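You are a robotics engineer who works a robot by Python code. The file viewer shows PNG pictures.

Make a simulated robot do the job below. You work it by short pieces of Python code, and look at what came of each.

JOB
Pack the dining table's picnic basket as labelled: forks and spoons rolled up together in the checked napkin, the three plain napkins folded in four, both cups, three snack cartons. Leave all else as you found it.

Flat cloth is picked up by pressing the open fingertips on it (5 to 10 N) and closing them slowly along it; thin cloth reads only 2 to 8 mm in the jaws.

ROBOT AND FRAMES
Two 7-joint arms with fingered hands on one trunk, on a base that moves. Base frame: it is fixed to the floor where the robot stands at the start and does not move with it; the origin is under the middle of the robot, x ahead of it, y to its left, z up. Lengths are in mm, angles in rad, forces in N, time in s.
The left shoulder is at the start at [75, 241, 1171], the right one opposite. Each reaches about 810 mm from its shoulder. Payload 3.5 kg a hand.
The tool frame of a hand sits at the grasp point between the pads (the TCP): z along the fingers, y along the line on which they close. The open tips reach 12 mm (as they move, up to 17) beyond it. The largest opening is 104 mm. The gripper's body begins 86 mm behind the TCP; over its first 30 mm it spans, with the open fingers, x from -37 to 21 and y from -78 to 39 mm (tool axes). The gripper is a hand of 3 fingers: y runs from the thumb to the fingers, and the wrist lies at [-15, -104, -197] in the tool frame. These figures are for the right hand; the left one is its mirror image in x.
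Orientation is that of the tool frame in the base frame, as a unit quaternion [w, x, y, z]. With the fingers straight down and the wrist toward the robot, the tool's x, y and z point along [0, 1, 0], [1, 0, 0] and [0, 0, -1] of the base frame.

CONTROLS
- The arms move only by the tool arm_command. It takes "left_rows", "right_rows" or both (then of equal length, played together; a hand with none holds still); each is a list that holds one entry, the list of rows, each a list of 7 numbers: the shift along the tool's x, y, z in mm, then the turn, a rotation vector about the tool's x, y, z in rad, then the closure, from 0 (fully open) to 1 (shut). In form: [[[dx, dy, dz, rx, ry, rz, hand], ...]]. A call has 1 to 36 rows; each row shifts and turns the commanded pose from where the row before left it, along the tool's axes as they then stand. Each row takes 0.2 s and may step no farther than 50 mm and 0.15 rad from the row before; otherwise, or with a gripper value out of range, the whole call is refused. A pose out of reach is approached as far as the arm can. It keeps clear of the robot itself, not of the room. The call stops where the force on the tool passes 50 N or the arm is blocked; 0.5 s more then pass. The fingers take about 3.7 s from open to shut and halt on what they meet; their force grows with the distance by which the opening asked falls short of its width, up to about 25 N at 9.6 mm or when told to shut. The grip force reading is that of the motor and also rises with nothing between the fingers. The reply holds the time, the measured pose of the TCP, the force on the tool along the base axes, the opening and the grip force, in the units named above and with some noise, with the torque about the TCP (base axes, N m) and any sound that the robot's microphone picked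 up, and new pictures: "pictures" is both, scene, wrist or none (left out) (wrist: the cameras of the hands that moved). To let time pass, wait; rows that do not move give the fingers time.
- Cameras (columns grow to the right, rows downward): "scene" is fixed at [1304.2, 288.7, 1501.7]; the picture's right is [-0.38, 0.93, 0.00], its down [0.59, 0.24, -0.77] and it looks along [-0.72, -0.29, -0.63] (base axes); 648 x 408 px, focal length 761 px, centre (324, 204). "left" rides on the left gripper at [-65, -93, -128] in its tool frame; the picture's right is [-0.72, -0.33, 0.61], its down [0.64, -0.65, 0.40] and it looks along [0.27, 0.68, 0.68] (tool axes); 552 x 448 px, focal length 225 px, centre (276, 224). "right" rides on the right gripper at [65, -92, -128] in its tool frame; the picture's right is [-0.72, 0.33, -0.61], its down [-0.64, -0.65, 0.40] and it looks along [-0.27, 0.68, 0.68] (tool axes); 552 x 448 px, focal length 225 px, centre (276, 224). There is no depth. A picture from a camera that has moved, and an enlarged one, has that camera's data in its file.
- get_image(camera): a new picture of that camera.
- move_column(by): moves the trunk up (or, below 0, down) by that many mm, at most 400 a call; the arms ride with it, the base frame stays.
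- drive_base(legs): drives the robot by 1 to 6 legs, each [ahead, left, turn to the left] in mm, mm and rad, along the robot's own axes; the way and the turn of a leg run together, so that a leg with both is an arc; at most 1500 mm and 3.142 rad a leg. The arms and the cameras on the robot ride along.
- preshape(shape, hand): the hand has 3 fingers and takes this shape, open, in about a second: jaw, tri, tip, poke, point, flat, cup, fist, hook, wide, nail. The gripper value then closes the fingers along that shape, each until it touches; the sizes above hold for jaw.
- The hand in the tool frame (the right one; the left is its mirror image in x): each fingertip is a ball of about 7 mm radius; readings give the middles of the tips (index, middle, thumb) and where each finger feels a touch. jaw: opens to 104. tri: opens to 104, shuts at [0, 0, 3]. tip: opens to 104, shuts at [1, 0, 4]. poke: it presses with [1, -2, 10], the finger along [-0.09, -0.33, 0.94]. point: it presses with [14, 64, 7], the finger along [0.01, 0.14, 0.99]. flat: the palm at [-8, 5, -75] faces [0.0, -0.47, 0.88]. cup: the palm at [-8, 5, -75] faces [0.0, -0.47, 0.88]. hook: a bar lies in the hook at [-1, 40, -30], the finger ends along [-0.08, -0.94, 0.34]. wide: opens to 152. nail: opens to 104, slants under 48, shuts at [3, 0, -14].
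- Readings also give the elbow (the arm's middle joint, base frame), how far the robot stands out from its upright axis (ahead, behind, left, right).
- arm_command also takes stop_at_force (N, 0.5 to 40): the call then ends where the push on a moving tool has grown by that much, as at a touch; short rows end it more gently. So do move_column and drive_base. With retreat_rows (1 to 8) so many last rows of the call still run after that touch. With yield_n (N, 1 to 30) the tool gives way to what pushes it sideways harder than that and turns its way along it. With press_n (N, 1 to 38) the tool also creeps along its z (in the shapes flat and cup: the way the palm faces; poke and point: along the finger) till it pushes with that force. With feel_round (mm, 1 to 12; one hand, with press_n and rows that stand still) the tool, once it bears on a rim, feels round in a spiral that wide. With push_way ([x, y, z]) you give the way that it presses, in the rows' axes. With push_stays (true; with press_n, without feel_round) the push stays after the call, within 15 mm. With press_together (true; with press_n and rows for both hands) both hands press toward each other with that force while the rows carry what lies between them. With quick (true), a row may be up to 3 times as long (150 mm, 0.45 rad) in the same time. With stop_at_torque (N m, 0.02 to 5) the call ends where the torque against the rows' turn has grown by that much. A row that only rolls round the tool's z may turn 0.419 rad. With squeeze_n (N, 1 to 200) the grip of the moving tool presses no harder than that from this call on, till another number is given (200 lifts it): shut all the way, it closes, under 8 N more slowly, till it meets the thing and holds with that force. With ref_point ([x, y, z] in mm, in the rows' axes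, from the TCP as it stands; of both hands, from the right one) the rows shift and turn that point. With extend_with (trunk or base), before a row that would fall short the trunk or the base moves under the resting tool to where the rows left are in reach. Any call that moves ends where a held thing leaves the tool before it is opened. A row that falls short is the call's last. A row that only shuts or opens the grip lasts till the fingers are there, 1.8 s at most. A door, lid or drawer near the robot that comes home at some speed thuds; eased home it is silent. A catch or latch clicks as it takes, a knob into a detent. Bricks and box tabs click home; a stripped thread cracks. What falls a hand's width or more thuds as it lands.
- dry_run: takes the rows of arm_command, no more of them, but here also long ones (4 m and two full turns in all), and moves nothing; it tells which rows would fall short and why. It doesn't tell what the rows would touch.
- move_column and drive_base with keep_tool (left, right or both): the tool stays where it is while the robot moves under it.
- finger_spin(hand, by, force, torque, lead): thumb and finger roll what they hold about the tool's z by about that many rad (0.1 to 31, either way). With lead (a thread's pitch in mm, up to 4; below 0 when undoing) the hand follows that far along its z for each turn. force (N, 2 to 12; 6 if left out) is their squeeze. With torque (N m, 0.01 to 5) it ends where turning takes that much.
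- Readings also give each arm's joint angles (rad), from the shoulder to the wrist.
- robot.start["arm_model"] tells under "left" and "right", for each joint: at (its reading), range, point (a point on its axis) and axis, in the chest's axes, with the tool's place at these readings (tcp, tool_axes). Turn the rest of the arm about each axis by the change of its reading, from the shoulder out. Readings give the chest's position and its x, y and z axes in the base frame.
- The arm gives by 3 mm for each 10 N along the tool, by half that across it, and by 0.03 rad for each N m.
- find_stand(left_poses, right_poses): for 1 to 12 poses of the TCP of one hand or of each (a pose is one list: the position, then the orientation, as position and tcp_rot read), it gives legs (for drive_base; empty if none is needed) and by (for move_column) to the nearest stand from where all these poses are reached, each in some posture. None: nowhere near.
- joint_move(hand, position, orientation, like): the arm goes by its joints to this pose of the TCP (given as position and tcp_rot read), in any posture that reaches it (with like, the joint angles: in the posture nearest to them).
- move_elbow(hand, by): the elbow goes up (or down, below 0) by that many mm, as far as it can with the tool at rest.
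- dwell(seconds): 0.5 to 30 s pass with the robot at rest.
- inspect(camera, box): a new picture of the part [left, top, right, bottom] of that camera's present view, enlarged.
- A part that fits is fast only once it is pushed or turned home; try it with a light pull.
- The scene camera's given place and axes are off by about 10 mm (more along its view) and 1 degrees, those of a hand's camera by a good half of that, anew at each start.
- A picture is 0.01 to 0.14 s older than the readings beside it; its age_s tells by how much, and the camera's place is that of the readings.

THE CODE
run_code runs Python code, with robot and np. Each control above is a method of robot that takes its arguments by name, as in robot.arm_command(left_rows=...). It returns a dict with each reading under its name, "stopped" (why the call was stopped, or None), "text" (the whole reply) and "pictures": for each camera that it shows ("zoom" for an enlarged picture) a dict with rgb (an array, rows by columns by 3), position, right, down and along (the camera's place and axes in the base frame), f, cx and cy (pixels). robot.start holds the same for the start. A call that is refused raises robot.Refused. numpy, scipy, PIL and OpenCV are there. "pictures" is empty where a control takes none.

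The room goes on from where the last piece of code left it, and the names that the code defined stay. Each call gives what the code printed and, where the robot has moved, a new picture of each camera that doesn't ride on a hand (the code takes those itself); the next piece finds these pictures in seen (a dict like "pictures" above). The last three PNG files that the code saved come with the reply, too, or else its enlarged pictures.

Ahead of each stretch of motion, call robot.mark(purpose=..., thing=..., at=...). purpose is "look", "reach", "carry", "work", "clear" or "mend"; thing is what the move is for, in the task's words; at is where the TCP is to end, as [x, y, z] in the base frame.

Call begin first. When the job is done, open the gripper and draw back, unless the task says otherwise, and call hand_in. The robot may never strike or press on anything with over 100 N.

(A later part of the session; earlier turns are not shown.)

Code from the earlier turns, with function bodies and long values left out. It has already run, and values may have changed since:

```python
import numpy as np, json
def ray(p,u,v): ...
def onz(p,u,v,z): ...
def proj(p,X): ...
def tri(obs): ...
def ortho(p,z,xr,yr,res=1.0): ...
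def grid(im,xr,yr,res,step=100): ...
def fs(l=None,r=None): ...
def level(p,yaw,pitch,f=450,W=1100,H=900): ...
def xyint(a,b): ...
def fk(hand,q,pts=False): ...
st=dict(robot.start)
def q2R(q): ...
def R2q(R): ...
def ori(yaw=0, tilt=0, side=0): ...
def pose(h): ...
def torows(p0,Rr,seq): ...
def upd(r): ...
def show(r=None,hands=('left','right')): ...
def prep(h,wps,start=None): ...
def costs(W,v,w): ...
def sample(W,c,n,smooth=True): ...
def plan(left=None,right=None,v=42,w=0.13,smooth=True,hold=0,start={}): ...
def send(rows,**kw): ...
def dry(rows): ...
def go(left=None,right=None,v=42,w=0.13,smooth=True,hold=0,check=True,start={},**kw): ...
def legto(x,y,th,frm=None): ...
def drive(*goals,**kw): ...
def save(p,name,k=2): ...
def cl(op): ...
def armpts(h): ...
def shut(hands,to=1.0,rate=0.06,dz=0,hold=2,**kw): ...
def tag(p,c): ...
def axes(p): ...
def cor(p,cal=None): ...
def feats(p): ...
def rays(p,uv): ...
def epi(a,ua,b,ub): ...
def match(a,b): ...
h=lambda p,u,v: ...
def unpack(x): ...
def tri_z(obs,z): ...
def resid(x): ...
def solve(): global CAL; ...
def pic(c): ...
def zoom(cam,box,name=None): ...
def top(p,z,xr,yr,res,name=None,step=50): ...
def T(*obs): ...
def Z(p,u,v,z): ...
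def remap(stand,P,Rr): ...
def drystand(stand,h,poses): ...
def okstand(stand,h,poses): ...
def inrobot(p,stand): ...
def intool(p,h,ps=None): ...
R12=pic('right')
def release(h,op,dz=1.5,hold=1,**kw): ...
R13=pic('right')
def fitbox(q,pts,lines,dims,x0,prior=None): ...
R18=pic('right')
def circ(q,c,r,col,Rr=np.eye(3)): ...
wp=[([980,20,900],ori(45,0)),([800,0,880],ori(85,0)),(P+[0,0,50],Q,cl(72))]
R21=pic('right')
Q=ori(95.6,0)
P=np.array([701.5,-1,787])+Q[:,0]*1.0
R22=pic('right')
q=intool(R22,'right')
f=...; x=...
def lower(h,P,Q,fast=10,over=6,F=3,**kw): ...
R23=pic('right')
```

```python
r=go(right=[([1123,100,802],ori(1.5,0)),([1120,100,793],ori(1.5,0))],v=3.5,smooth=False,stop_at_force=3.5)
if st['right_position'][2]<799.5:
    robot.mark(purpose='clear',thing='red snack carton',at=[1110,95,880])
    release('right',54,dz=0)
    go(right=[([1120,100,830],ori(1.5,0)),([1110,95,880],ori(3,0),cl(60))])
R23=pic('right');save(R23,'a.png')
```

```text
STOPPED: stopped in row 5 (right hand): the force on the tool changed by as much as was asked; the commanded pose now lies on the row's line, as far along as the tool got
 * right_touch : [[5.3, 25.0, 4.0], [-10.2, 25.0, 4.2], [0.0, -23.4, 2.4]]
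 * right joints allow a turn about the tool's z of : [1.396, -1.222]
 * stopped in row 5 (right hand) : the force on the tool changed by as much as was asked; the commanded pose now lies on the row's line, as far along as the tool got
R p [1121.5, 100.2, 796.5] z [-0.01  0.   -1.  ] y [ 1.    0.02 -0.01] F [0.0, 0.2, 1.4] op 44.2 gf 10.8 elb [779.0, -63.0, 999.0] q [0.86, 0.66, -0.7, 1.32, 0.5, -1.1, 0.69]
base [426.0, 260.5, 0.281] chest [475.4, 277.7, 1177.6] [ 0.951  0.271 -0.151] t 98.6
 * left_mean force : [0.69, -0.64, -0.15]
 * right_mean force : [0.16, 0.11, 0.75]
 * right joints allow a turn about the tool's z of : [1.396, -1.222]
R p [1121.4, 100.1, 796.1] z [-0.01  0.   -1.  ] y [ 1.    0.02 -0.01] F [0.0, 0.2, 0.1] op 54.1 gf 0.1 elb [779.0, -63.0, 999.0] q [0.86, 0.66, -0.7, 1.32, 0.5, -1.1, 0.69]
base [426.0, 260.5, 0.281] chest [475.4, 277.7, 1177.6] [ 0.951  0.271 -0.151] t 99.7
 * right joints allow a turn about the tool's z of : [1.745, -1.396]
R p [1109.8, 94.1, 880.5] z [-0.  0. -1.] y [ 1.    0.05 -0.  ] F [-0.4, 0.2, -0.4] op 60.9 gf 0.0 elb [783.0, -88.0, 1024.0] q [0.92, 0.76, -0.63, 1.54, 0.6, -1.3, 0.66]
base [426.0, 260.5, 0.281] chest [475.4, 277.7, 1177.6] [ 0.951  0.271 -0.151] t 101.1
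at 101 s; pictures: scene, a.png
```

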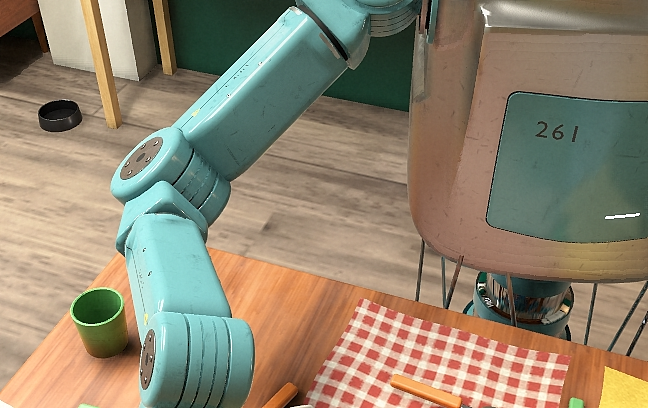

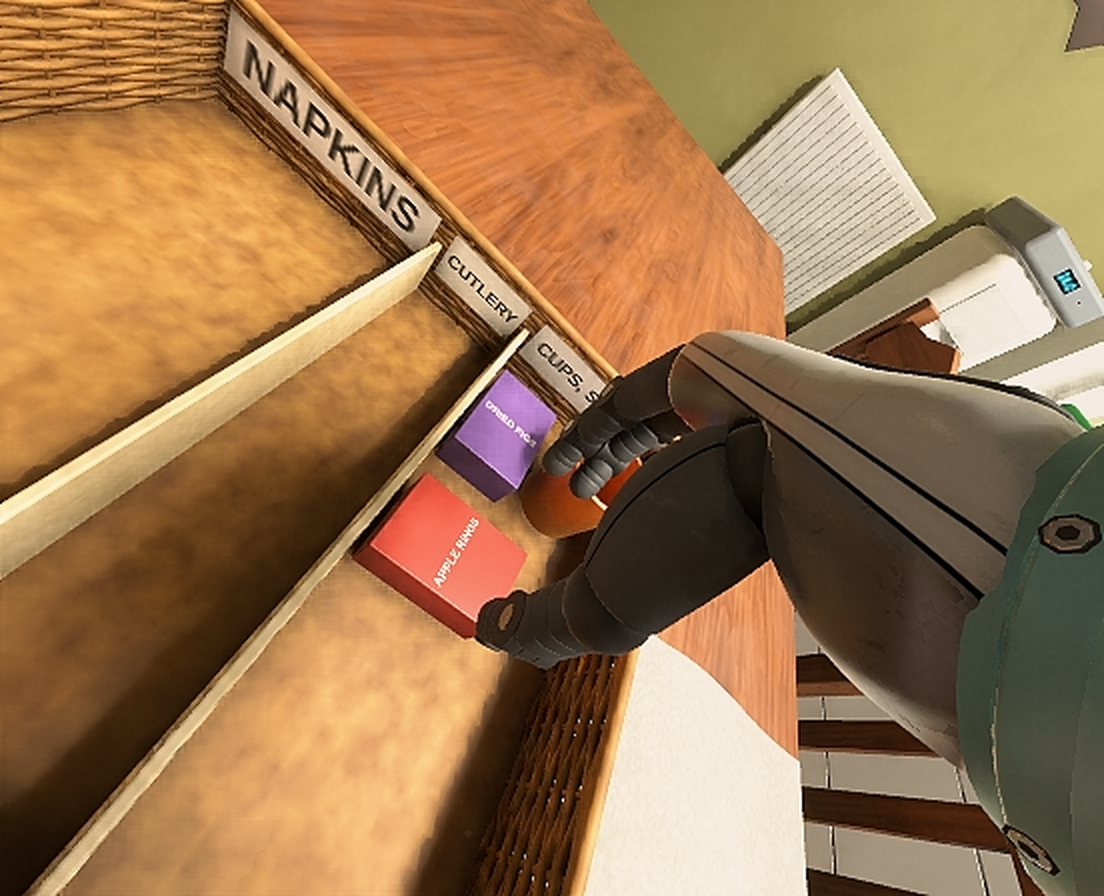

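```python
print([Z(R23,u/2,v/2,803.2) for u,v in((428,473),(527,553),(370,541))])
robot.mark(purpose='reach',thing='yellow snack carton',at=[703,-170,787])
Q=ori(72,0);P=np.array([698,-168,787])-Q[:,0]*6
wp=[([950,-10,900],ori(40,0)),([770,-130,890],ori(70,0)),(P+[0,0,55],Q,cl(72))]
print(dry(plan(right=wp+[(P,Q)])))
go(right=wp)
R24=pic('right');S24=pic('scene')
top(R24,798.5,(620,800),(-260,-80),0.3,'a.png',20);
```

```text
[array([1146.1,  135.2,  803.2]), array([1148.2,   62.5,  803.2]), array([1098. ,  135.4,  803.2])]
every row is in reach
 * right joints allow a turn about the tool's z of : [1.571, -2.618]
R p [703.6, -169.6, 842.7] z [ 0.  0. -1.] y [0.31 0.95 0.  ] F [0.8, -0.2, 0.1] op 72.8 gf 0.2 elb [500.0, -237.0, 1246.0] q [1.18, 2.19, -1.92, 1.95, 2.57, -0.8, -2.02]
base [426.0, 260.5, 0.281] chest [475.3, 277.7, 1177.8] [ 0.951  0.271 -0.151] t 104.4
at 104 s; pictures: scene, a.png
```

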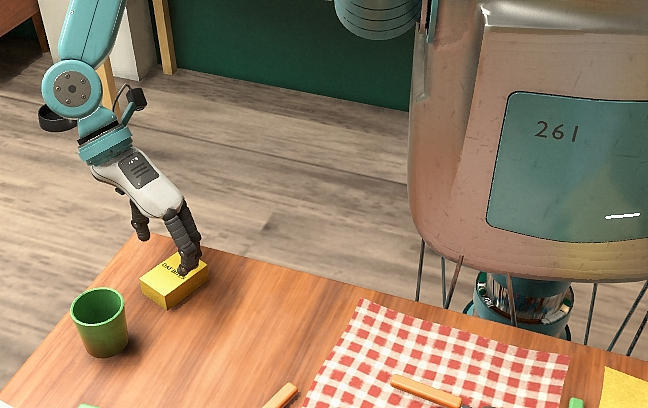

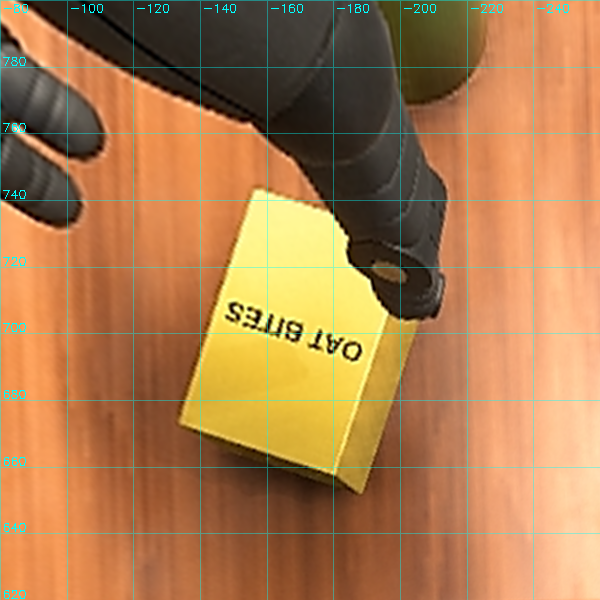

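```python
Q=ori(71.8,0);P=np.array([700.3,-168.5,787])-Q[:,0]*5
go(right=[(P,Q,cl(66))],v=25)
r=shut(['right'],cl(36),squeeze_n=12,hold=1)
if 42<st['right_opening']<52:
    robot.mark(purpose='carry',thing='yellow snack carton',at=[1068,44,794])
    go(right=[(P+[5,5,100],Q),([900,-50,900],ori(50,0)),([1068,44,890],ori(1.5,0)),([1068,44,850],ori(1.5,0))])
R25=pic('right');save(R25,'a.png')
```

```text
* right joints allow a turn about the tool's z of : [1.92, -2.618]
R p [705.7, -170.8, 786.4] z [ 0. -0. -1.] y [ 0.31  0.95 -0.  ] F [-0.4, -0.5, -0.3] op 66.6 gf 0.0 elb [524.0, -247.0, 1210.0] q [1.3, 2.06, -2.13, 1.84, 2.6, -0.7, -2.12]
base [426.0, 260.5, 0.281] chest [475.4, 277.7, 1177.8] [ 0.951  0.271 -0.151] t 105.9
 * left_mean force : [0.9, -0.29, -0.49]
 * right_mean force : [-0.28, -0.31, -0.12]
 * right_touch : [[6.0, 26.3, 3.6], [-11.1, 26.8, 3.0], [0.4, -24.3, 2.7]]
 * right joints allow a turn about the tool's z of : [1.92, -2.618]
R p [705.8, -170.8, 786.5] z [ 0. -0. -1.] y [ 0.31  0.95 -0.  ] F [-0.4, -0.5, -0.3] op 46.2 gf 12.2 elb [524.0, -247.0, 1210.0] q [1.3, 2.06, -2.13, 1.84, 2.6, -0.7, -2.11]
base [426.0, 260.5, 0.281] chest [475.4, 277.7, 1177.8] [ 0.951  0.271 -0.151] t 107.9
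right tips [[6.0, 29.3, 3.7], [-11.2, 30.9, 3.4], [0.1, -29.0, 3.7]]
 * right_touch : [[6.1, 25.0, 3.9], [-10.6, 25.1, 3.3], [-0.8, -24.1, 3.3]]
 * right joints allow a turn about the tool's z of : [1.222, -1.92]
R p [1068.2, 44.7, 848.8] z [-0. -0. -1.] y [ 1.    0.03 -0.  ] F [-0.9, -0.5, 0.0] op 45.2 gf 11.7 elb [736.0, -130.0, 1008.0] q [0.65, 0.87, -0.47, 1.71, 0.59, -1.26, 0.68]
base [426.0, 260.5, 0.281] chest [475.6, 277.8, 1177.2] [ 0.951  0.271 -0.152] t 112.0
at 112 s; pictures: scene, a.png
```

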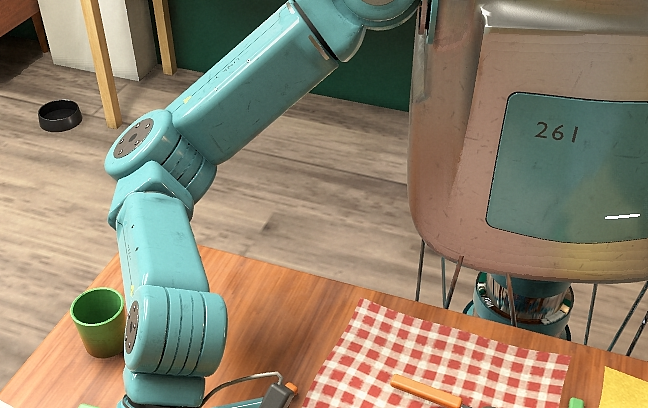

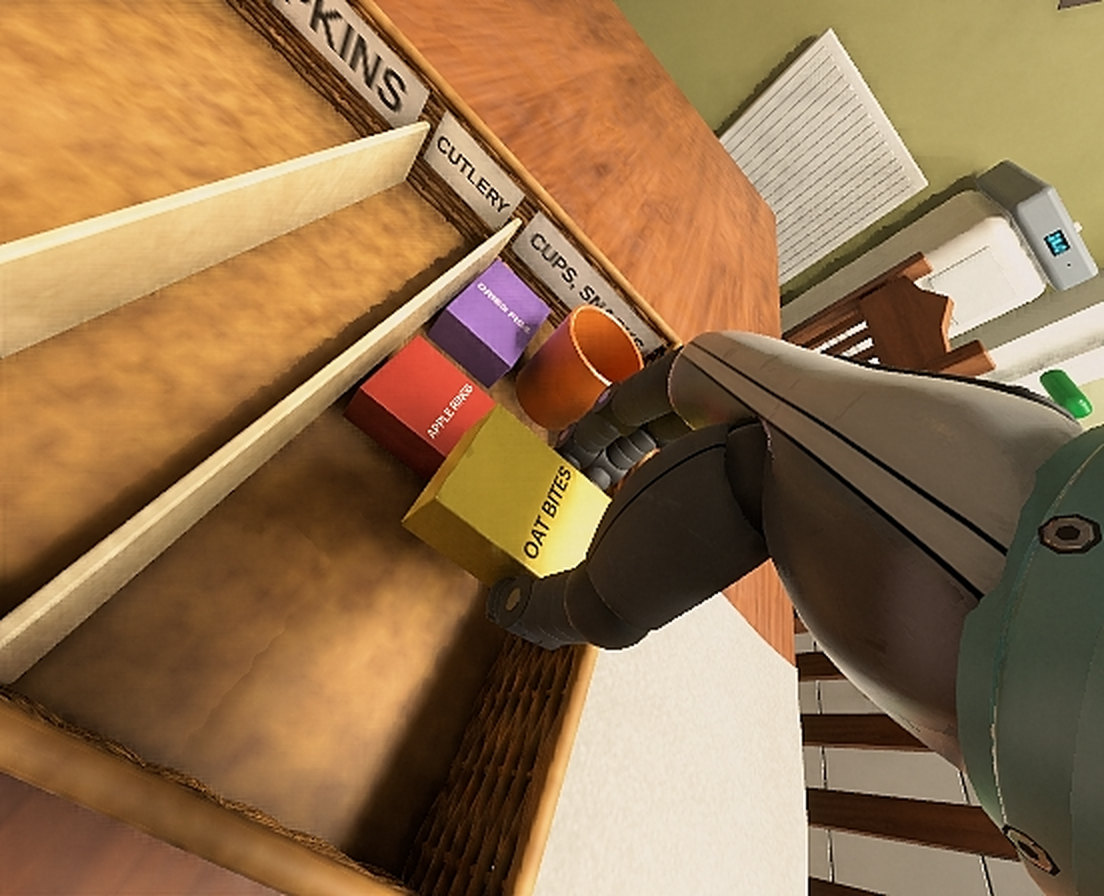

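```python
q=intool(R25,'right')
x,f=fitbox(q,[((1,1,-1),(499/2,404/2)),((1,-1,-1),(436/2,499/2)),((1,-1,1),(402/2,521/2))],
  [((1,1,-1),(-1,1,-1),(610/2,499/2)),((1,-1,-1),(-1,-1,-1),(540/2,578/2))],(74,49,29),[4,1,4,0,0,0],np.array([10,1,10,.1,.3,.05]))
print(x[:3].round(1),np.degrees(x[3:]).round(1),f.round(1))
zp=774.2+x[2]+14.5;yp=49-x[0]
r=lower('right',[1067,yp,zp],ori(1.5,0),fast=9,over=5)
if st['right_position'][2]<zp+4:
    robot.mark(purpose='clear',thing='yellow snack carton',at=[1060,45,890])
    release('right',54,dz=0)
    go(right=[([1067,yp,830],ori(1.5,0)),([1060,45,890],ori(3,0),cl(60))])
R26=pic('right');save(R26,'a.png')
```

```text
[5.7 1.9 3.9] [-1.5  0.3 -0.2] [ 1.  -0.5 -0.3 -0.5 -0.7  1.3 -0.1 -0.1  0.2  0.9 -0.  -0.3  0.  -0.1]
 * right_touch : [[5.5, 24.3, 4.3], [-10.8, 24.6, 3.0], [-0.8, -24.3, 2.8]]
 * right joints allow a turn about the tool's z of : [2.094, -1.745]
R p [1067.1, 42.8, 801.9] z [ 0.  0. -1.] y [1.   0.02 0.  ] F [-0.5, -0.1, -0.5] op 45.2 gf 12.0 elb [726.0, -124.0, 992.0] q [0.58, 0.84, -0.48, 1.63, 0.52, -1.14, 0.7]
base [426.0, 260.5, 0.281] chest [475.6, 277.7, 1177.2] [ 0.951  0.271 -0.152] t 113.8
STOPPED: stopped in row 5 (right hand): the force on the tool changed by as much as was asked; the commanded pose now lies on the row's line, as far along as the tool got
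 * right_touch : [[5.9, 25.5, 3.9], [-11.0, 24.8, 3.3], [0.5, -23.1, 3.4]]
 * right joints allow a turn about the tool's z of : [2.094, -1.571]
 * stopped in row 5 (right hand) : the force on the tool changed by as much as was asked; the commanded pose now lies on the row's line, as far along as the tool got
R p [1067.7, 43.0, 791.0] z [ 0. -0. -1.] y [1.   0.03 0.  ] F [0.4, -0.7, 1.6] op 45.2 gf 12.0 elb [725.0, -122.0, 988.0] q [0.57, 0.82, -0.49, 1.61, 0.51, -1.11, 0.68]
base [426.0, 260.5, 0.281] chest [475.5, 277.7, 1177.2] [ 0.951  0.271 -0.152] t 115.5
 * left_mean force : [0.97, -0.78, -0.48]
 * right_mean force : [0.14, -0.26, 0.68]
 * right joints allow a turn about the tool's z of : [2.094, -1.571]
R p [1067.7, 43.1, 790.6] z [ 0. -0. -1.] y [1.   0.03 0.  ] F [0.2, -0.2, 0.1] op 53.4 gf 0.1 elb [725.0, -122.0, 988.0] q [0.57, 0.82, -0.49, 1.6, 0.51, -1.11, 0.69]
base [426.0, 260.5, 0.281] chest [475.6, 277.7, 1177.2] [ 0.951  0.271 -0.152] t 117.0
 * right joints allow a turn about the tool's z of : [1.047, -2.094]
R p [1059.5, 44.6, 889.9] z [ 0. -0. -1.] y [ 1.    0.05 -0.  ] F [0.3, 0.0, -1.1] op 59.2 gf 0.0 elb [739.0, -139.0, 1020.0] q [0.68, 0.92, -0.42, 1.8, 0.65, -1.36, 0.67]
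base [426.0, 260.5, 0.281] chest [475.6, 277.7, 1177.2] [ 0.951  0.271 -0.152] t 118.3
at 118 s; pictures: scene, a.png
```

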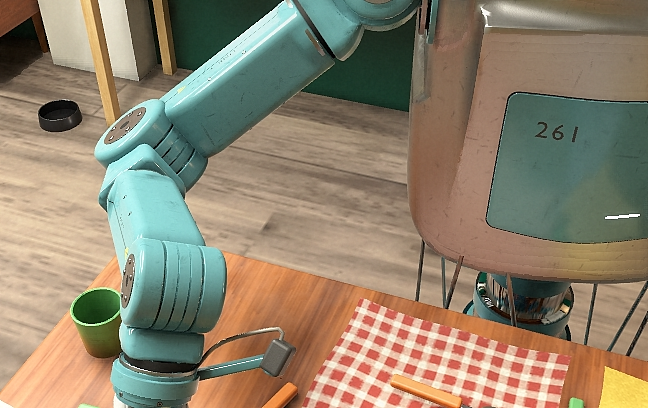

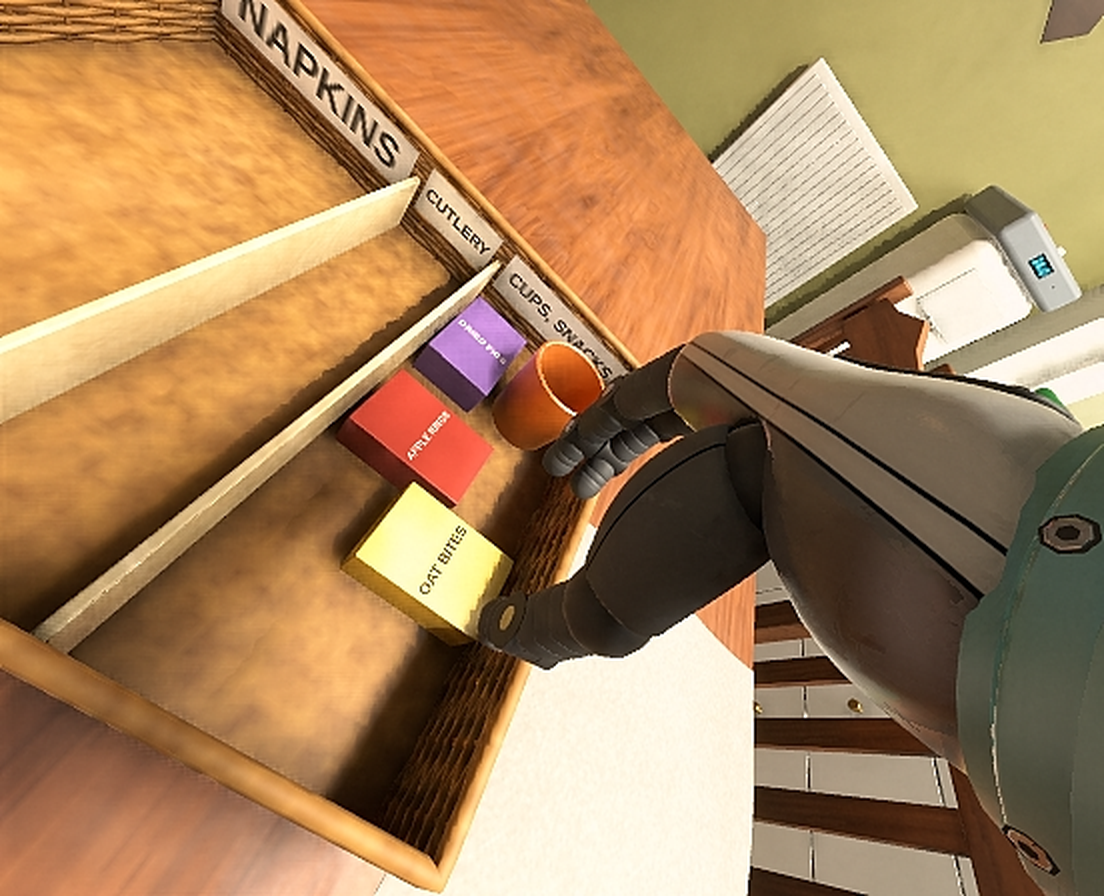

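```python
robot.mark(purpose='reach',thing='green cup',at=[818,-199,820])
Q=ori(65,0);P=np.array([818,-199,820])+Q[:,0]*1.5
wp=[([930,-80,910],ori(40,0)),(P+[0,0,60],Q,cl(86))]
print(dry(plan(right=wp+[(P,Q)])))
go(right=wp)
R27=pic('right')
top(R27,835.5,(740,900),(-280,-120),0.25,'a.png',20);
```

```text
every row is in reach
 * right joints allow a turn about the tool's z of : [1.745, -2.269]
R p [816.7, -198.9, 880.4] z [ 0.  0. -1.] y [0.42 0.91 0.  ] F [0.3, 0.3, -0.8] op 86.7 gf 0.0 elb [559.0, -246.0, 1231.0] q [1.11, 2.0, -1.6, 1.68, 2.6, -0.92, -1.75]
base [426.0, 260.5, 0.281] chest [475.6, 277.7, 1177.1] [ 0.951  0.271 -0.152] t 121.5
at 122 s; pictures: scene, a.png
```

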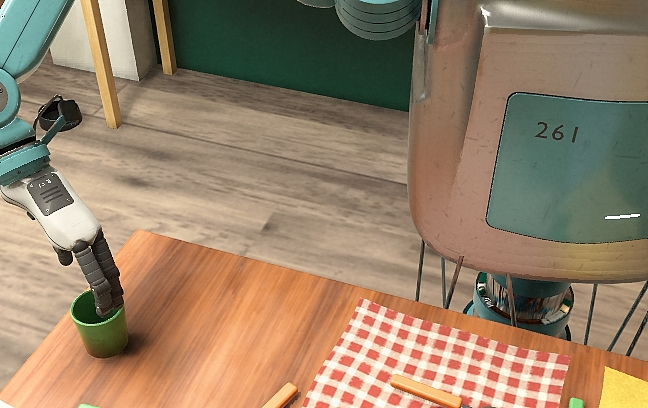

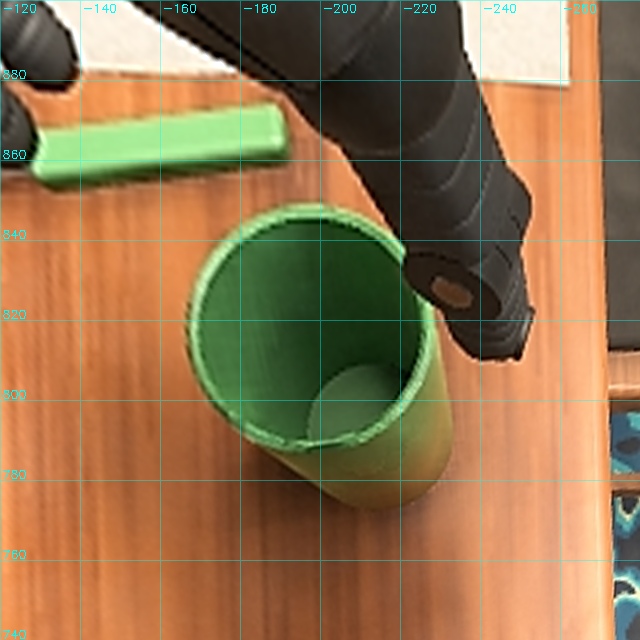

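```python
P=np.array([818,-197.5,820])+Q[:,0]*1.0
go(right=[(P,Q,cl(76))],v=25)
r=shut(['right'],cl(44),squeeze_n=8,hold=1)
Q2=ori(85,0)
if 48<st['right_opening']<60:
    robot.mark(purpose='carry',thing='green cup',at=[1003,76,824])
    wp=[(P+[5,10,95],Q),([1003,76,918],Q2)]
    print(dry(plan(right=wp+[([1003,76,820],Q2)])))
    go(right=wp)
R28=pic('right');save(R28,'a.png')
```

```text
* right joints allow a turn about the tool's z of : [1.396, -2.269]
R p [816.9, -196.9, 819.9] z [-0.01 -0.   -1.  ] y [ 0.42  0.91 -0.  ] F [0.4, -0.6, -0.2] op 75.5 gf 0.1 elb [586.0, -249.0, 1204.0] q [1.15, 1.88, -1.78, 1.6, 2.67, -0.81, -1.88]
base [426.0, 260.5, 0.281] chest [475.7, 277.7, 1177.1] [ 0.951  0.271 -0.152] t 122.9
 * left_mean force : [0.78, -0.84, -0.35]
 * right_mean force : [0.34, -0.07, -0.25]
 * right_touch : [[6.2, 28.4, 3.4], [-8.1, 28.1, 2.4], [-0.1, -28.3, 2.0]]
 * right joints allow a turn about the tool's z of : [1.396, -2.269]
R p [817.0, -196.8, 820.3] z [-0.01 -0.   -1.  ] y [ 0.42  0.91 -0.  ] F [0.3, 0.2, -0.3] op 52.4 gf 8.0 elb [585.0, -249.0, 1204.0] q [1.15, 1.88, -1.78, 1.6, 2.67, -0.81, -1.88]
base [426.0, 260.5, 0.281] chest [475.6, 277.8, 1177.1] [ 0.951  0.271 -0.152] t 125.7
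right tips [[6.1, 33.0, 3.4], [-11.0, 32.7, 3.6], [-0.5, -34.4, 2.9]]
every row is in reach
 * right_touch : [[5.5, 28.9, 4.4], [-7.6, 27.8, 3.1], [0.5, -27.9, 2.7]]
 * right joints allow a turn about the tool's z of : [3.491, -2.269]
R p [1003.2, 76.5, 918.3] z [ 0.01 -0.   -1.  ] y [0.09 1.   0.  ] F [-0.9, -0.2, -0.6] op 52.4 gf 8.2 elb [763.0, -165.0, 1114.0] q [1.22, 1.15, -1.07, 1.53, 1.88, -1.19, -0.97]
base [426.0, 260.5, 0.281] chest [475.6, 277.7, 1176.5] [ 0.951  0.271 -0.152] t 128.6
at 129 s; pictures: scene, a.png
```

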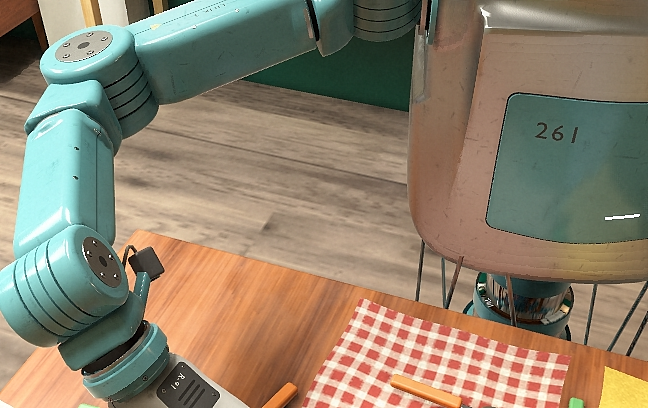

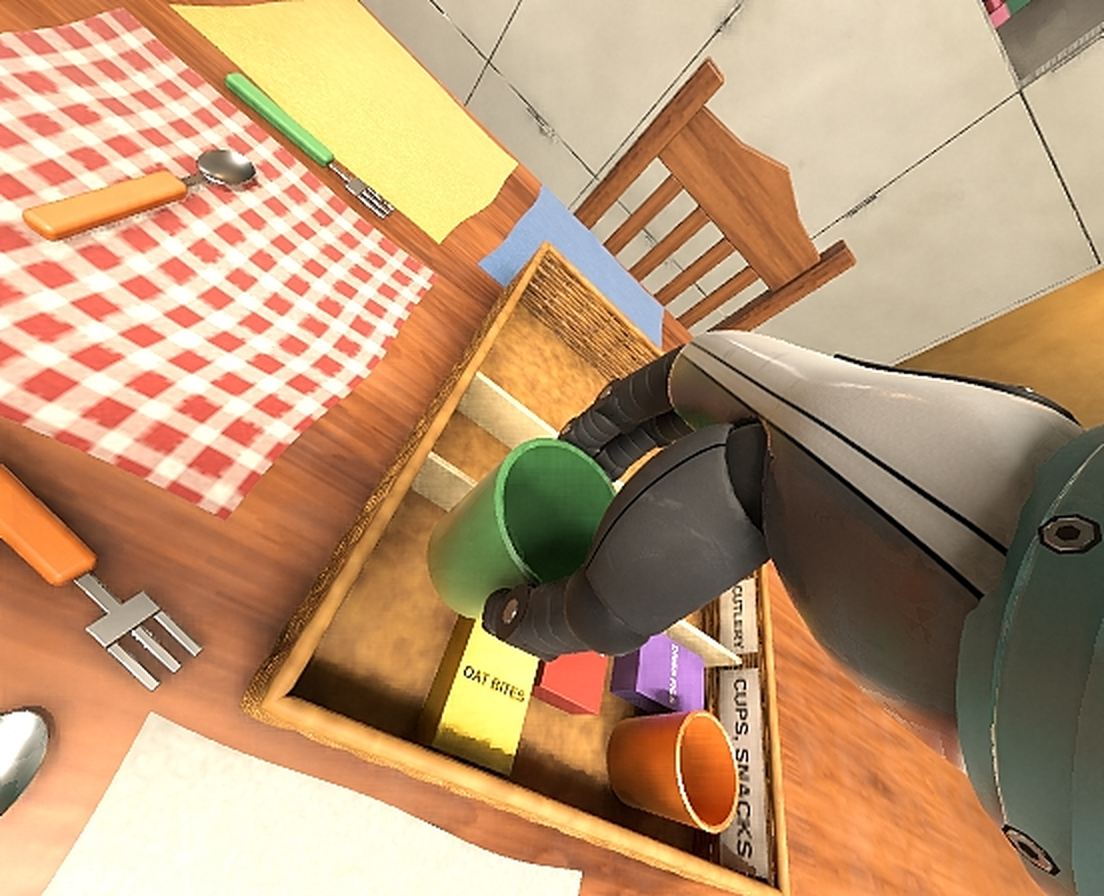

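```python
print('rim inner',[Z(R28,u/2,v/2,839) for u,v in((288,694),(408,498))],'yellow',[Z(R28,u/2,v/2,803) for u,v in((437,737),(478,620))])
r=lower('right',[1003,76,825],Q2,fast=9,over=5)
if st['right_position'][2]<829:
    robot.mark(purpose='clear',thing='green cup',at=[1000,76,890])
    release('right',72,dz=0)
    go(right=[([1003,76,890],Q2)])
R29=pic('right');save(R29,'a.png')
```

```text
rim inner [array([966.7,   5.3, 839. ]), array([967.2,  99.4, 839. ])] yellow [array([1047.5,   16.2,  803. ]), array([1045.3,   76.7,  803. ])]
 * right_touch : [[6.1, 28.7, 4.2], [-7.4, 28.6, 3.1], [-0.5, -28.8, 1.6]]
 * right joints allow a turn about the tool's z of : [3.665, -2.094]
R p [1002.7, 75.2, 833.8] z [ 0. -0. -1.] y [ 0.09  1.   -0.  ] F [-0.1, 0.0, 0.1] op 52.0 gf 7.5 elb [763.0, -154.0, 1083.0] q [1.06, 1.08, -1.09, 1.43, 1.87, -1.06, -1.11]
base [426.0, 260.5, 0.281] chest [475.9, 277.8, 1176.5] [ 0.951  0.271 -0.152] t 130.7
STOPPED: stopped in row 5 (right hand): the force on the tool changed by as much as was asked; the commanded pose now lies on the row's line, as far along as the tool got
 * right_touch : [[6.1, 29.3, 3.9], [-7.6, 27.2, 3.1], [-0.1, -29.1, 1.3]]
 * right joints allow a turn about the tool's z of : [3.665, -2.094]
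 * stopped in row 5 (right hand) : the force on the tool changed by as much as was asked; the commanded pose now lies on the row's line, as far along as the tool got
R p [1002.4, 76.4, 824.6] z [-0.    0.01 -1.  ] y [0.09 1.   0.01] F [0.2, 0.4, 0.3] op 51.7 gf 8.1 elb [763.0, -152.0, 1078.0] q [1.04, 1.07, -1.09, 1.4, 1.87, -1.05, -1.13]
base [426.0, 260.5, 0.281] chest [475.7, 277.8, 1176.5] [ 0.951  0.271 -0.152] t 132.3
 * left_mean force : [1.1, -0.84, -0.44]
 * right_mean force : [0.05, 0.29, 0.19]
 * right joints allow a turn about the tool's z of : [3.665, -2.094]
R p [1002.4, 76.3, 824.4] z [-0.    0.01 -1.  ] y [0.09 1.   0.01] F [0.0, 0.1, -0.3] op 70.4 gf 0.0 elb [763.0, -152.0, 1078.0] q [1.04, 1.07, -1.09, 1.4, 1.87, -1.05, -1.13]
base [426.0, 260.5, 0.281] chest [475.8, 277.8, 1176.5] [ 0.951  0.271 -0.152] t 133.7
 * right joints allow a turn about the tool's z of : [3.491, -2.094]
R p [1002.8, 76.5, 890.3] z [-0.   -0.01 -1.  ] y [ 0.09  1.   -0.01] F [0.0, -0.3, -0.9] op 70.4 gf 0.0 elb [764.0, -161.0, 1101.0] q [1.14, 1.12, -1.04, 1.5, 1.86, -1.17, -1.0]
base [426.0, 260.5, 0.281] chest [475.8, 278.0, 1176.5] [ 0.951  0.271 -0.152] t 134.5
at 135 s; pictures: scene, a.png
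```

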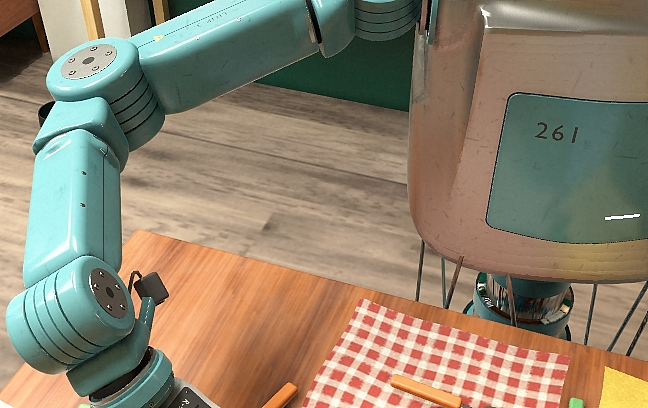

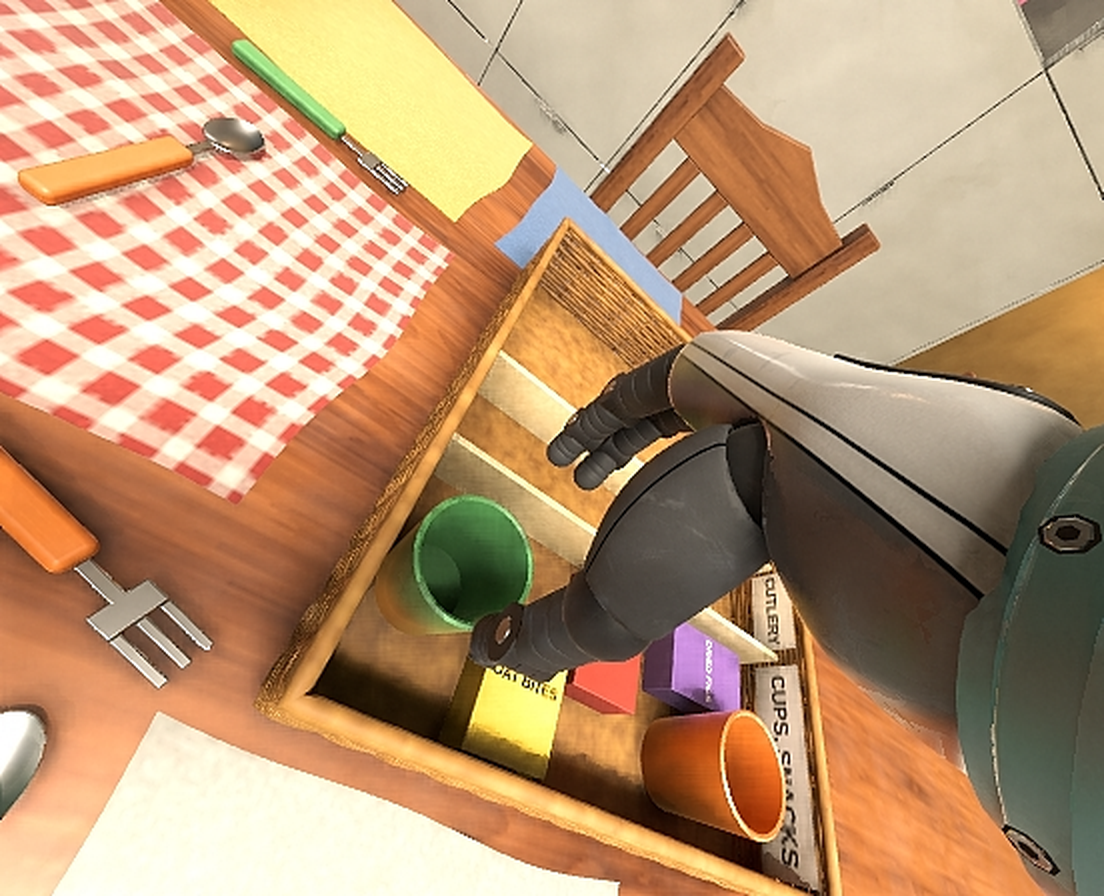

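```python
xr=(780,960);yr=(-200,80)
save(np.vstack([top(R13,781,xr,yr,0.35,step=20),top(R18,781,xr,yr,0.35,step=20)]),'a.png',1)
xr=(680,960);yr=(-40,400)
top(R28,781,xr,yr,0.4,'b.png',20);
print('fork tine',T(h(R28,152,688),h(R29,162,686),h(R12,376,577)))
print('handle corner',T(h(R28,95,560),h(R29,98,546),h(R12,322,588)))
```

```text
fork tine (array([927.2,  -6.5, 769.9]), [1.2, 1.5, 2.6])
handle corner (array([877.1,  26.6, 779.6]), [0.6, 0.8, 1.3])
at 135 s; pictures: a.png, b.png
```

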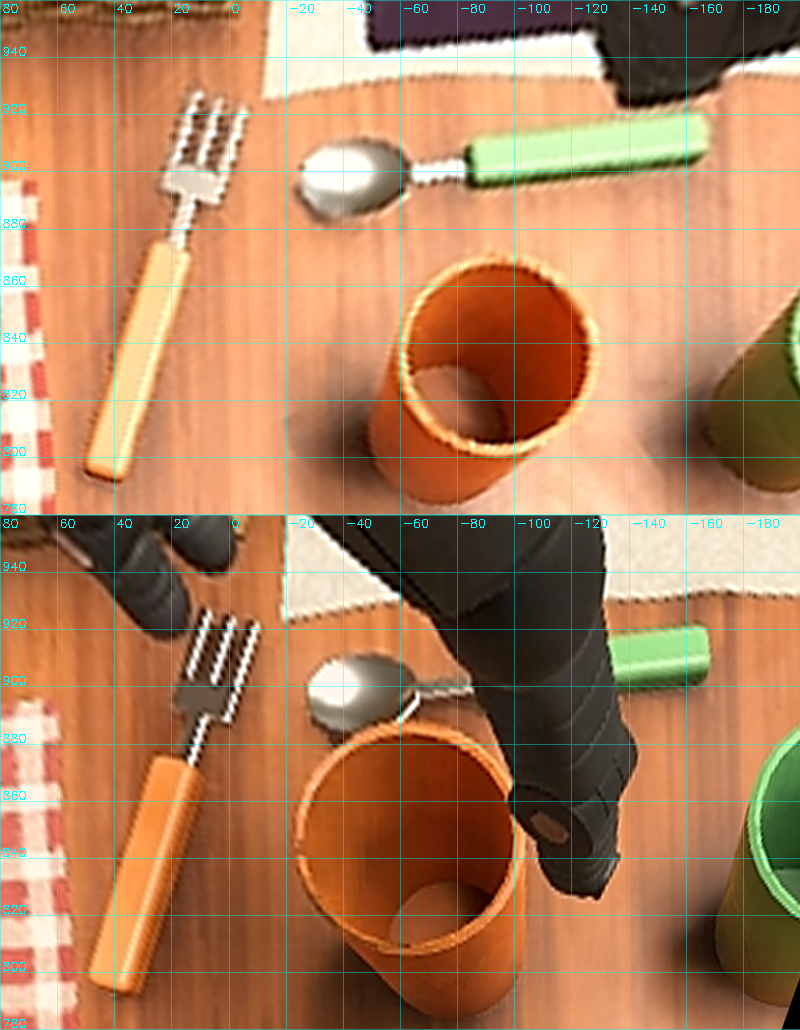

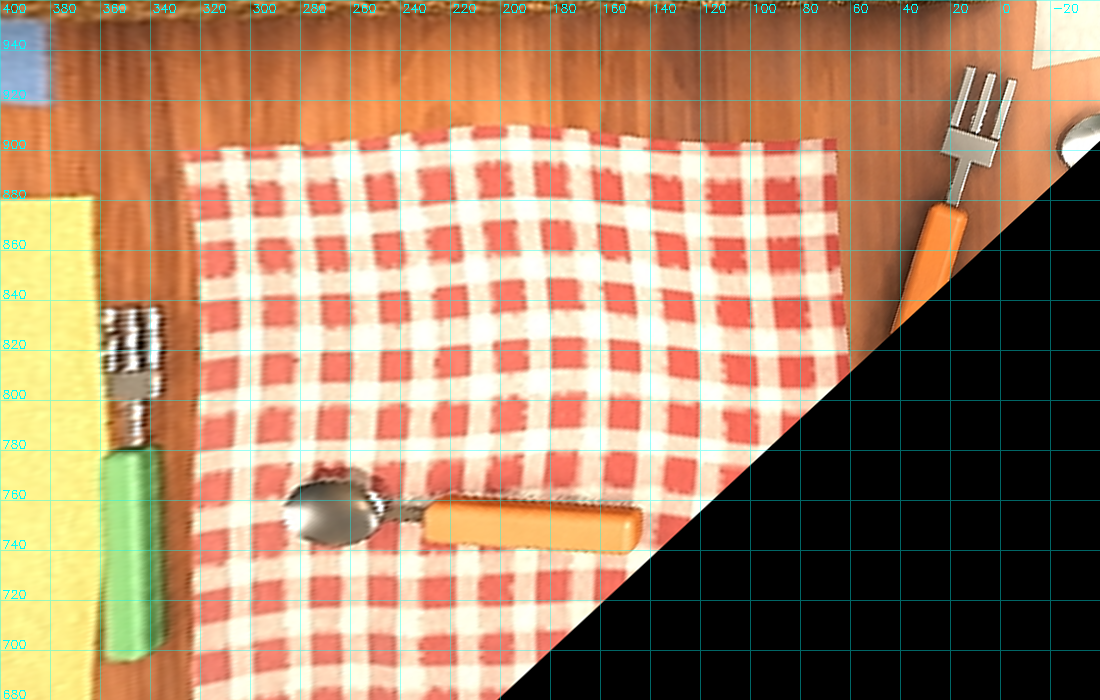

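```python
robot.mark(purpose='reach',thing='orange fork',at=[849,27,783])
Q=ori(75,0);P=np.array([848,27.5,783.])
wp=[([900,45,885],ori(80,0),cl(50)),(P+[0,0,40],Q,cl(34))]
print(dry(plan(right=wp+[(P,Q)])))
go(right=wp)
R30=pic('right')
top(R30,781,(780,940),(-50,110),0.25,'a.png',20);
```

```text
every row is in reach
 * right joints allow a turn about the tool's z of : [0.175, -3.142]
R p [848.0, 26.6, 822.4] z [-0.  0. -1.] y [0.26 0.97 0.  ] F [0.5, -0.4, -0.2] op 34.0 gf 0.1 elb [659.0, -235.0, 1169.0] q [0.74, 1.62, -1.19, 2.09, 1.87, -0.52, -0.92]
base [426.0, 260.5, 0.281] chest [475.9, 277.8, 1176.5] [ 0.951  0.271 -0.152] t 136.8
at 137 s; pictures: scene, a.png
```

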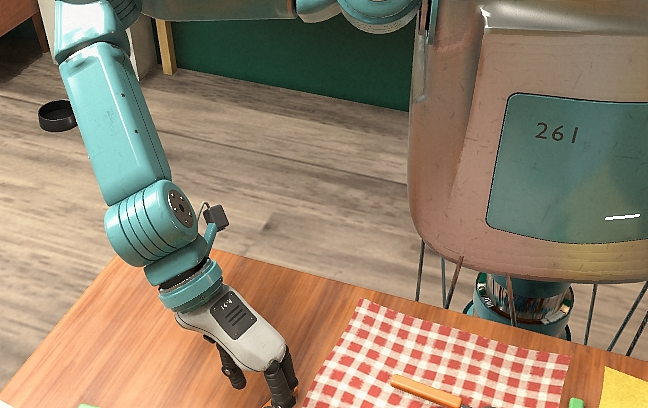

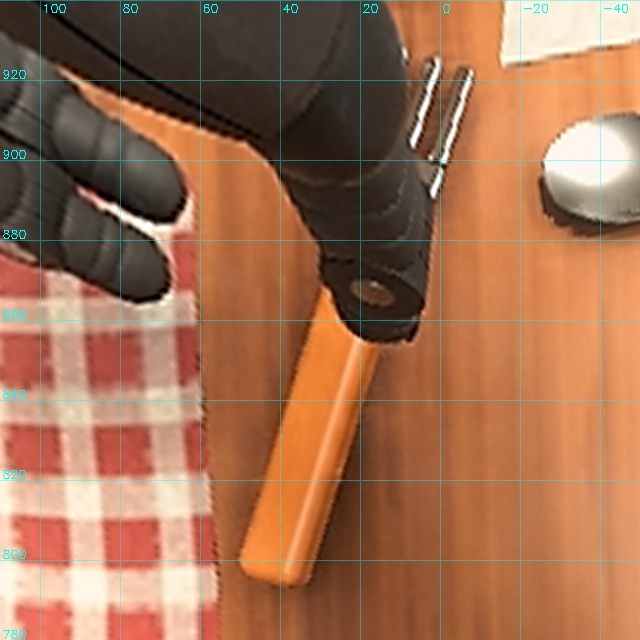

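```python
Q=ori(73.5,0);P=np.array([848,28.5,782.8])
go(right=[(P,Q,cl(30))],v=14)
r=shut(['right'],1.0,squeeze_n=12,hold=1)
if 11<st['right_opening']<20:
    robot.mark(purpose='carry',thing='orange fork',at=[711,197,784])
    go(right=[(P+[0,0,50],Q),([900,110,890],ori(55,0))])
    r=drive((238,200,0))
R31=pic('right');save(R31,'a.png')
```

```text
* right joints allow a turn about the tool's z of : [0.0, -3.142]
R p [848.6, 28.9, 782.9] z [-0.  0. -1.] y [0.28 0.96 0.  ] F [0.1, -0.2, 0.4] op 30.6 gf 0.0 elb [670.0, -229.0, 1146.0] q [0.69, 1.53, -1.23, 2.01, 1.82, -0.44, -0.92]
base [426.0, 260.5, 0.281] chest [475.8, 277.8, 1176.5] [ 0.951  0.271 -0.152] t 138.2
 * left_mean force : [0.85, -0.61, -0.41]
 * right_mean force : [0.08, -0.3, 0.47]
 * right_touch : [[4.9, 8.6, 2.5], [-12.1, 10.1, 2.6], [0.4, -6.5, 1.9]]
 * right joints allow a turn about the tool's z of : [0.0, -3.142]
R p [848.5, 29.0, 783.2] z [-0.  0. -1.] y [0.28 0.96 0.  ] F [0.0, -0.3, 0.5] op 18.7 gf 12.2 elb [669.0, -230.0, 1146.0] q [0.69, 1.53, -1.23, 2.01, 1.82, -0.44, -0.92]
base [426.0, 260.5, 0.281] chest [475.8, 277.8, 1176.5] [ 0.951  0.271 -0.152] t 140.8
right tips [[5.9, 13.2, 3.0], [-10.8, 15.9, 3.3], [1.3, -13.2, 1.2]]
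 * right_touch : [[5.7, 9.3, 3.7], [-12.4, 10.0, 2.8], [0.0, -6.7, 2.3]]
 * right joints allow a turn about the tool's z of : [2.269, -3.491]
R p [899.9, 109.9, 890.6] z [ 0.01  0.   -1.  ] y [0.58 0.82 0.  ] F [-1.0, -1.0, -0.3] op 18.7 gf 11.9 elb [699.0, -215.0, 1134.0] q [0.96, 1.42, -1.08, 2.24, 1.2, -0.79, 0.19]
base [426.0, 260.5, 0.281] chest [475.8, 277.8, 1176.3] [ 0.951  0.271 -0.152] t 142.5
 * right_touch : [[5.6, 8.5, 3.3], [-12.2, 9.6, 2.9], [0.6, -6.9, 2.2]]
L p [735.1, 410.2, 1000.4] z [-0.  0. -1.] y [ 1.   -0.02 -0.  ] F [0.3, -1.3, -0.1] op 44.2 gf 0.0 elb [500.0, 672.0, 1226.0] q [2.03, 0.95, -1.84, 2.16, 1.09, -1.24, 1.3]
R p [647.8, -75.9, 890.3] z [ 0. -0. -1.] y [0.78 0.62 0.  ] F [-0.3, 0.1, -0.4] op 18.7 gf 11.8 elb [366.0, -332.0, 1134.0] q [0.96, 1.42, -1.08, 2.24, 1.2, -0.79, 0.19]
base [233.2, 203.5, -0.006] chest [287.2, 203.0, 1176.4] [ 0.988 -0.004 -0.152] t 144.4
at 144 s; pictures: scene, a.png
```

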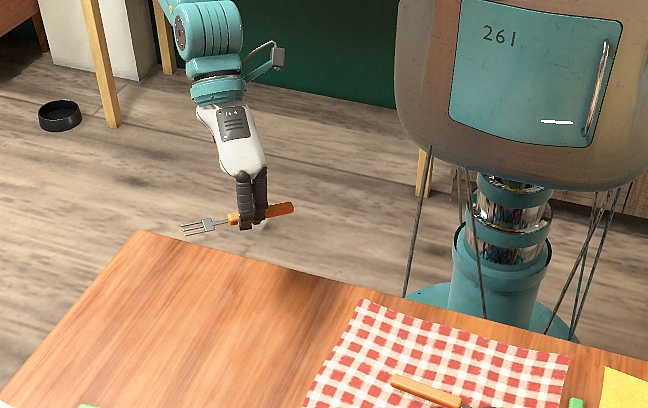

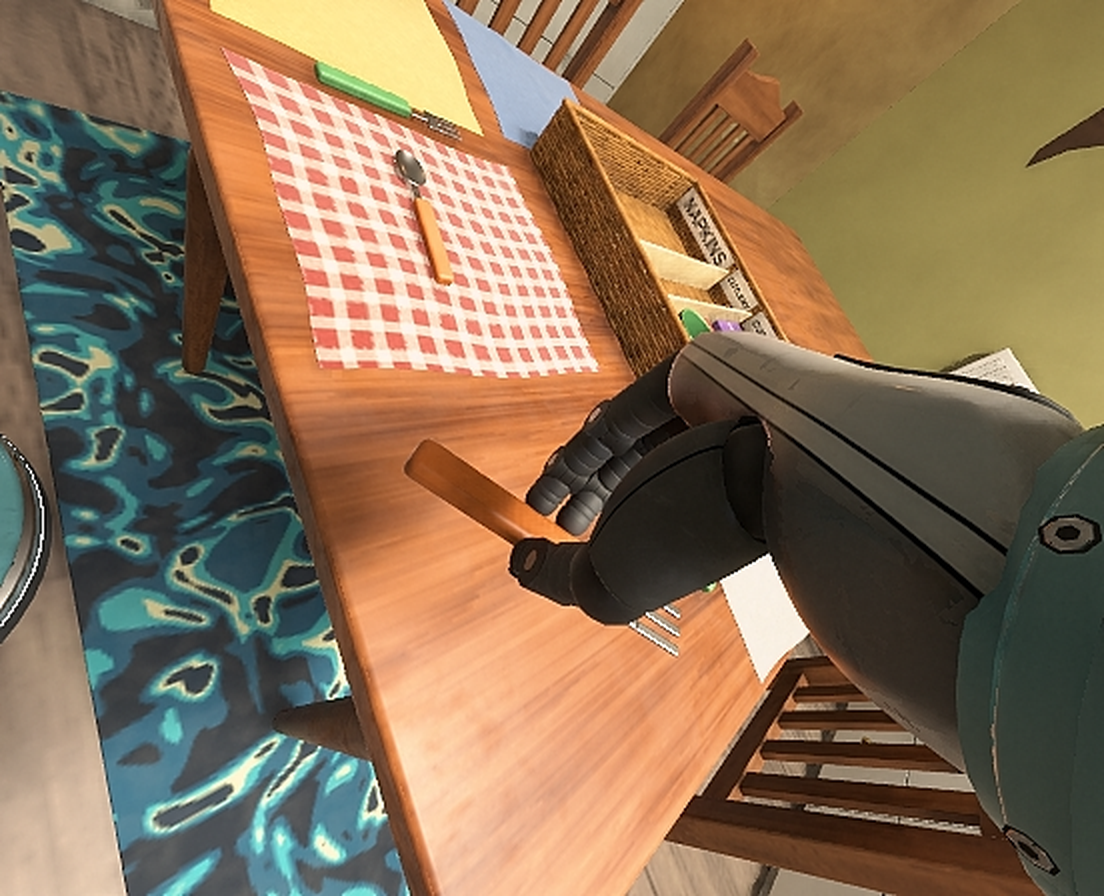

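```python
zs=zoom('scene',[165,170,305,258]);zr=zoom('right',[190,205,350,335])
save(zs,'a.png');save(zr,'b.png')
```

```text
at 144 s; pictures: a.png, b.png
```

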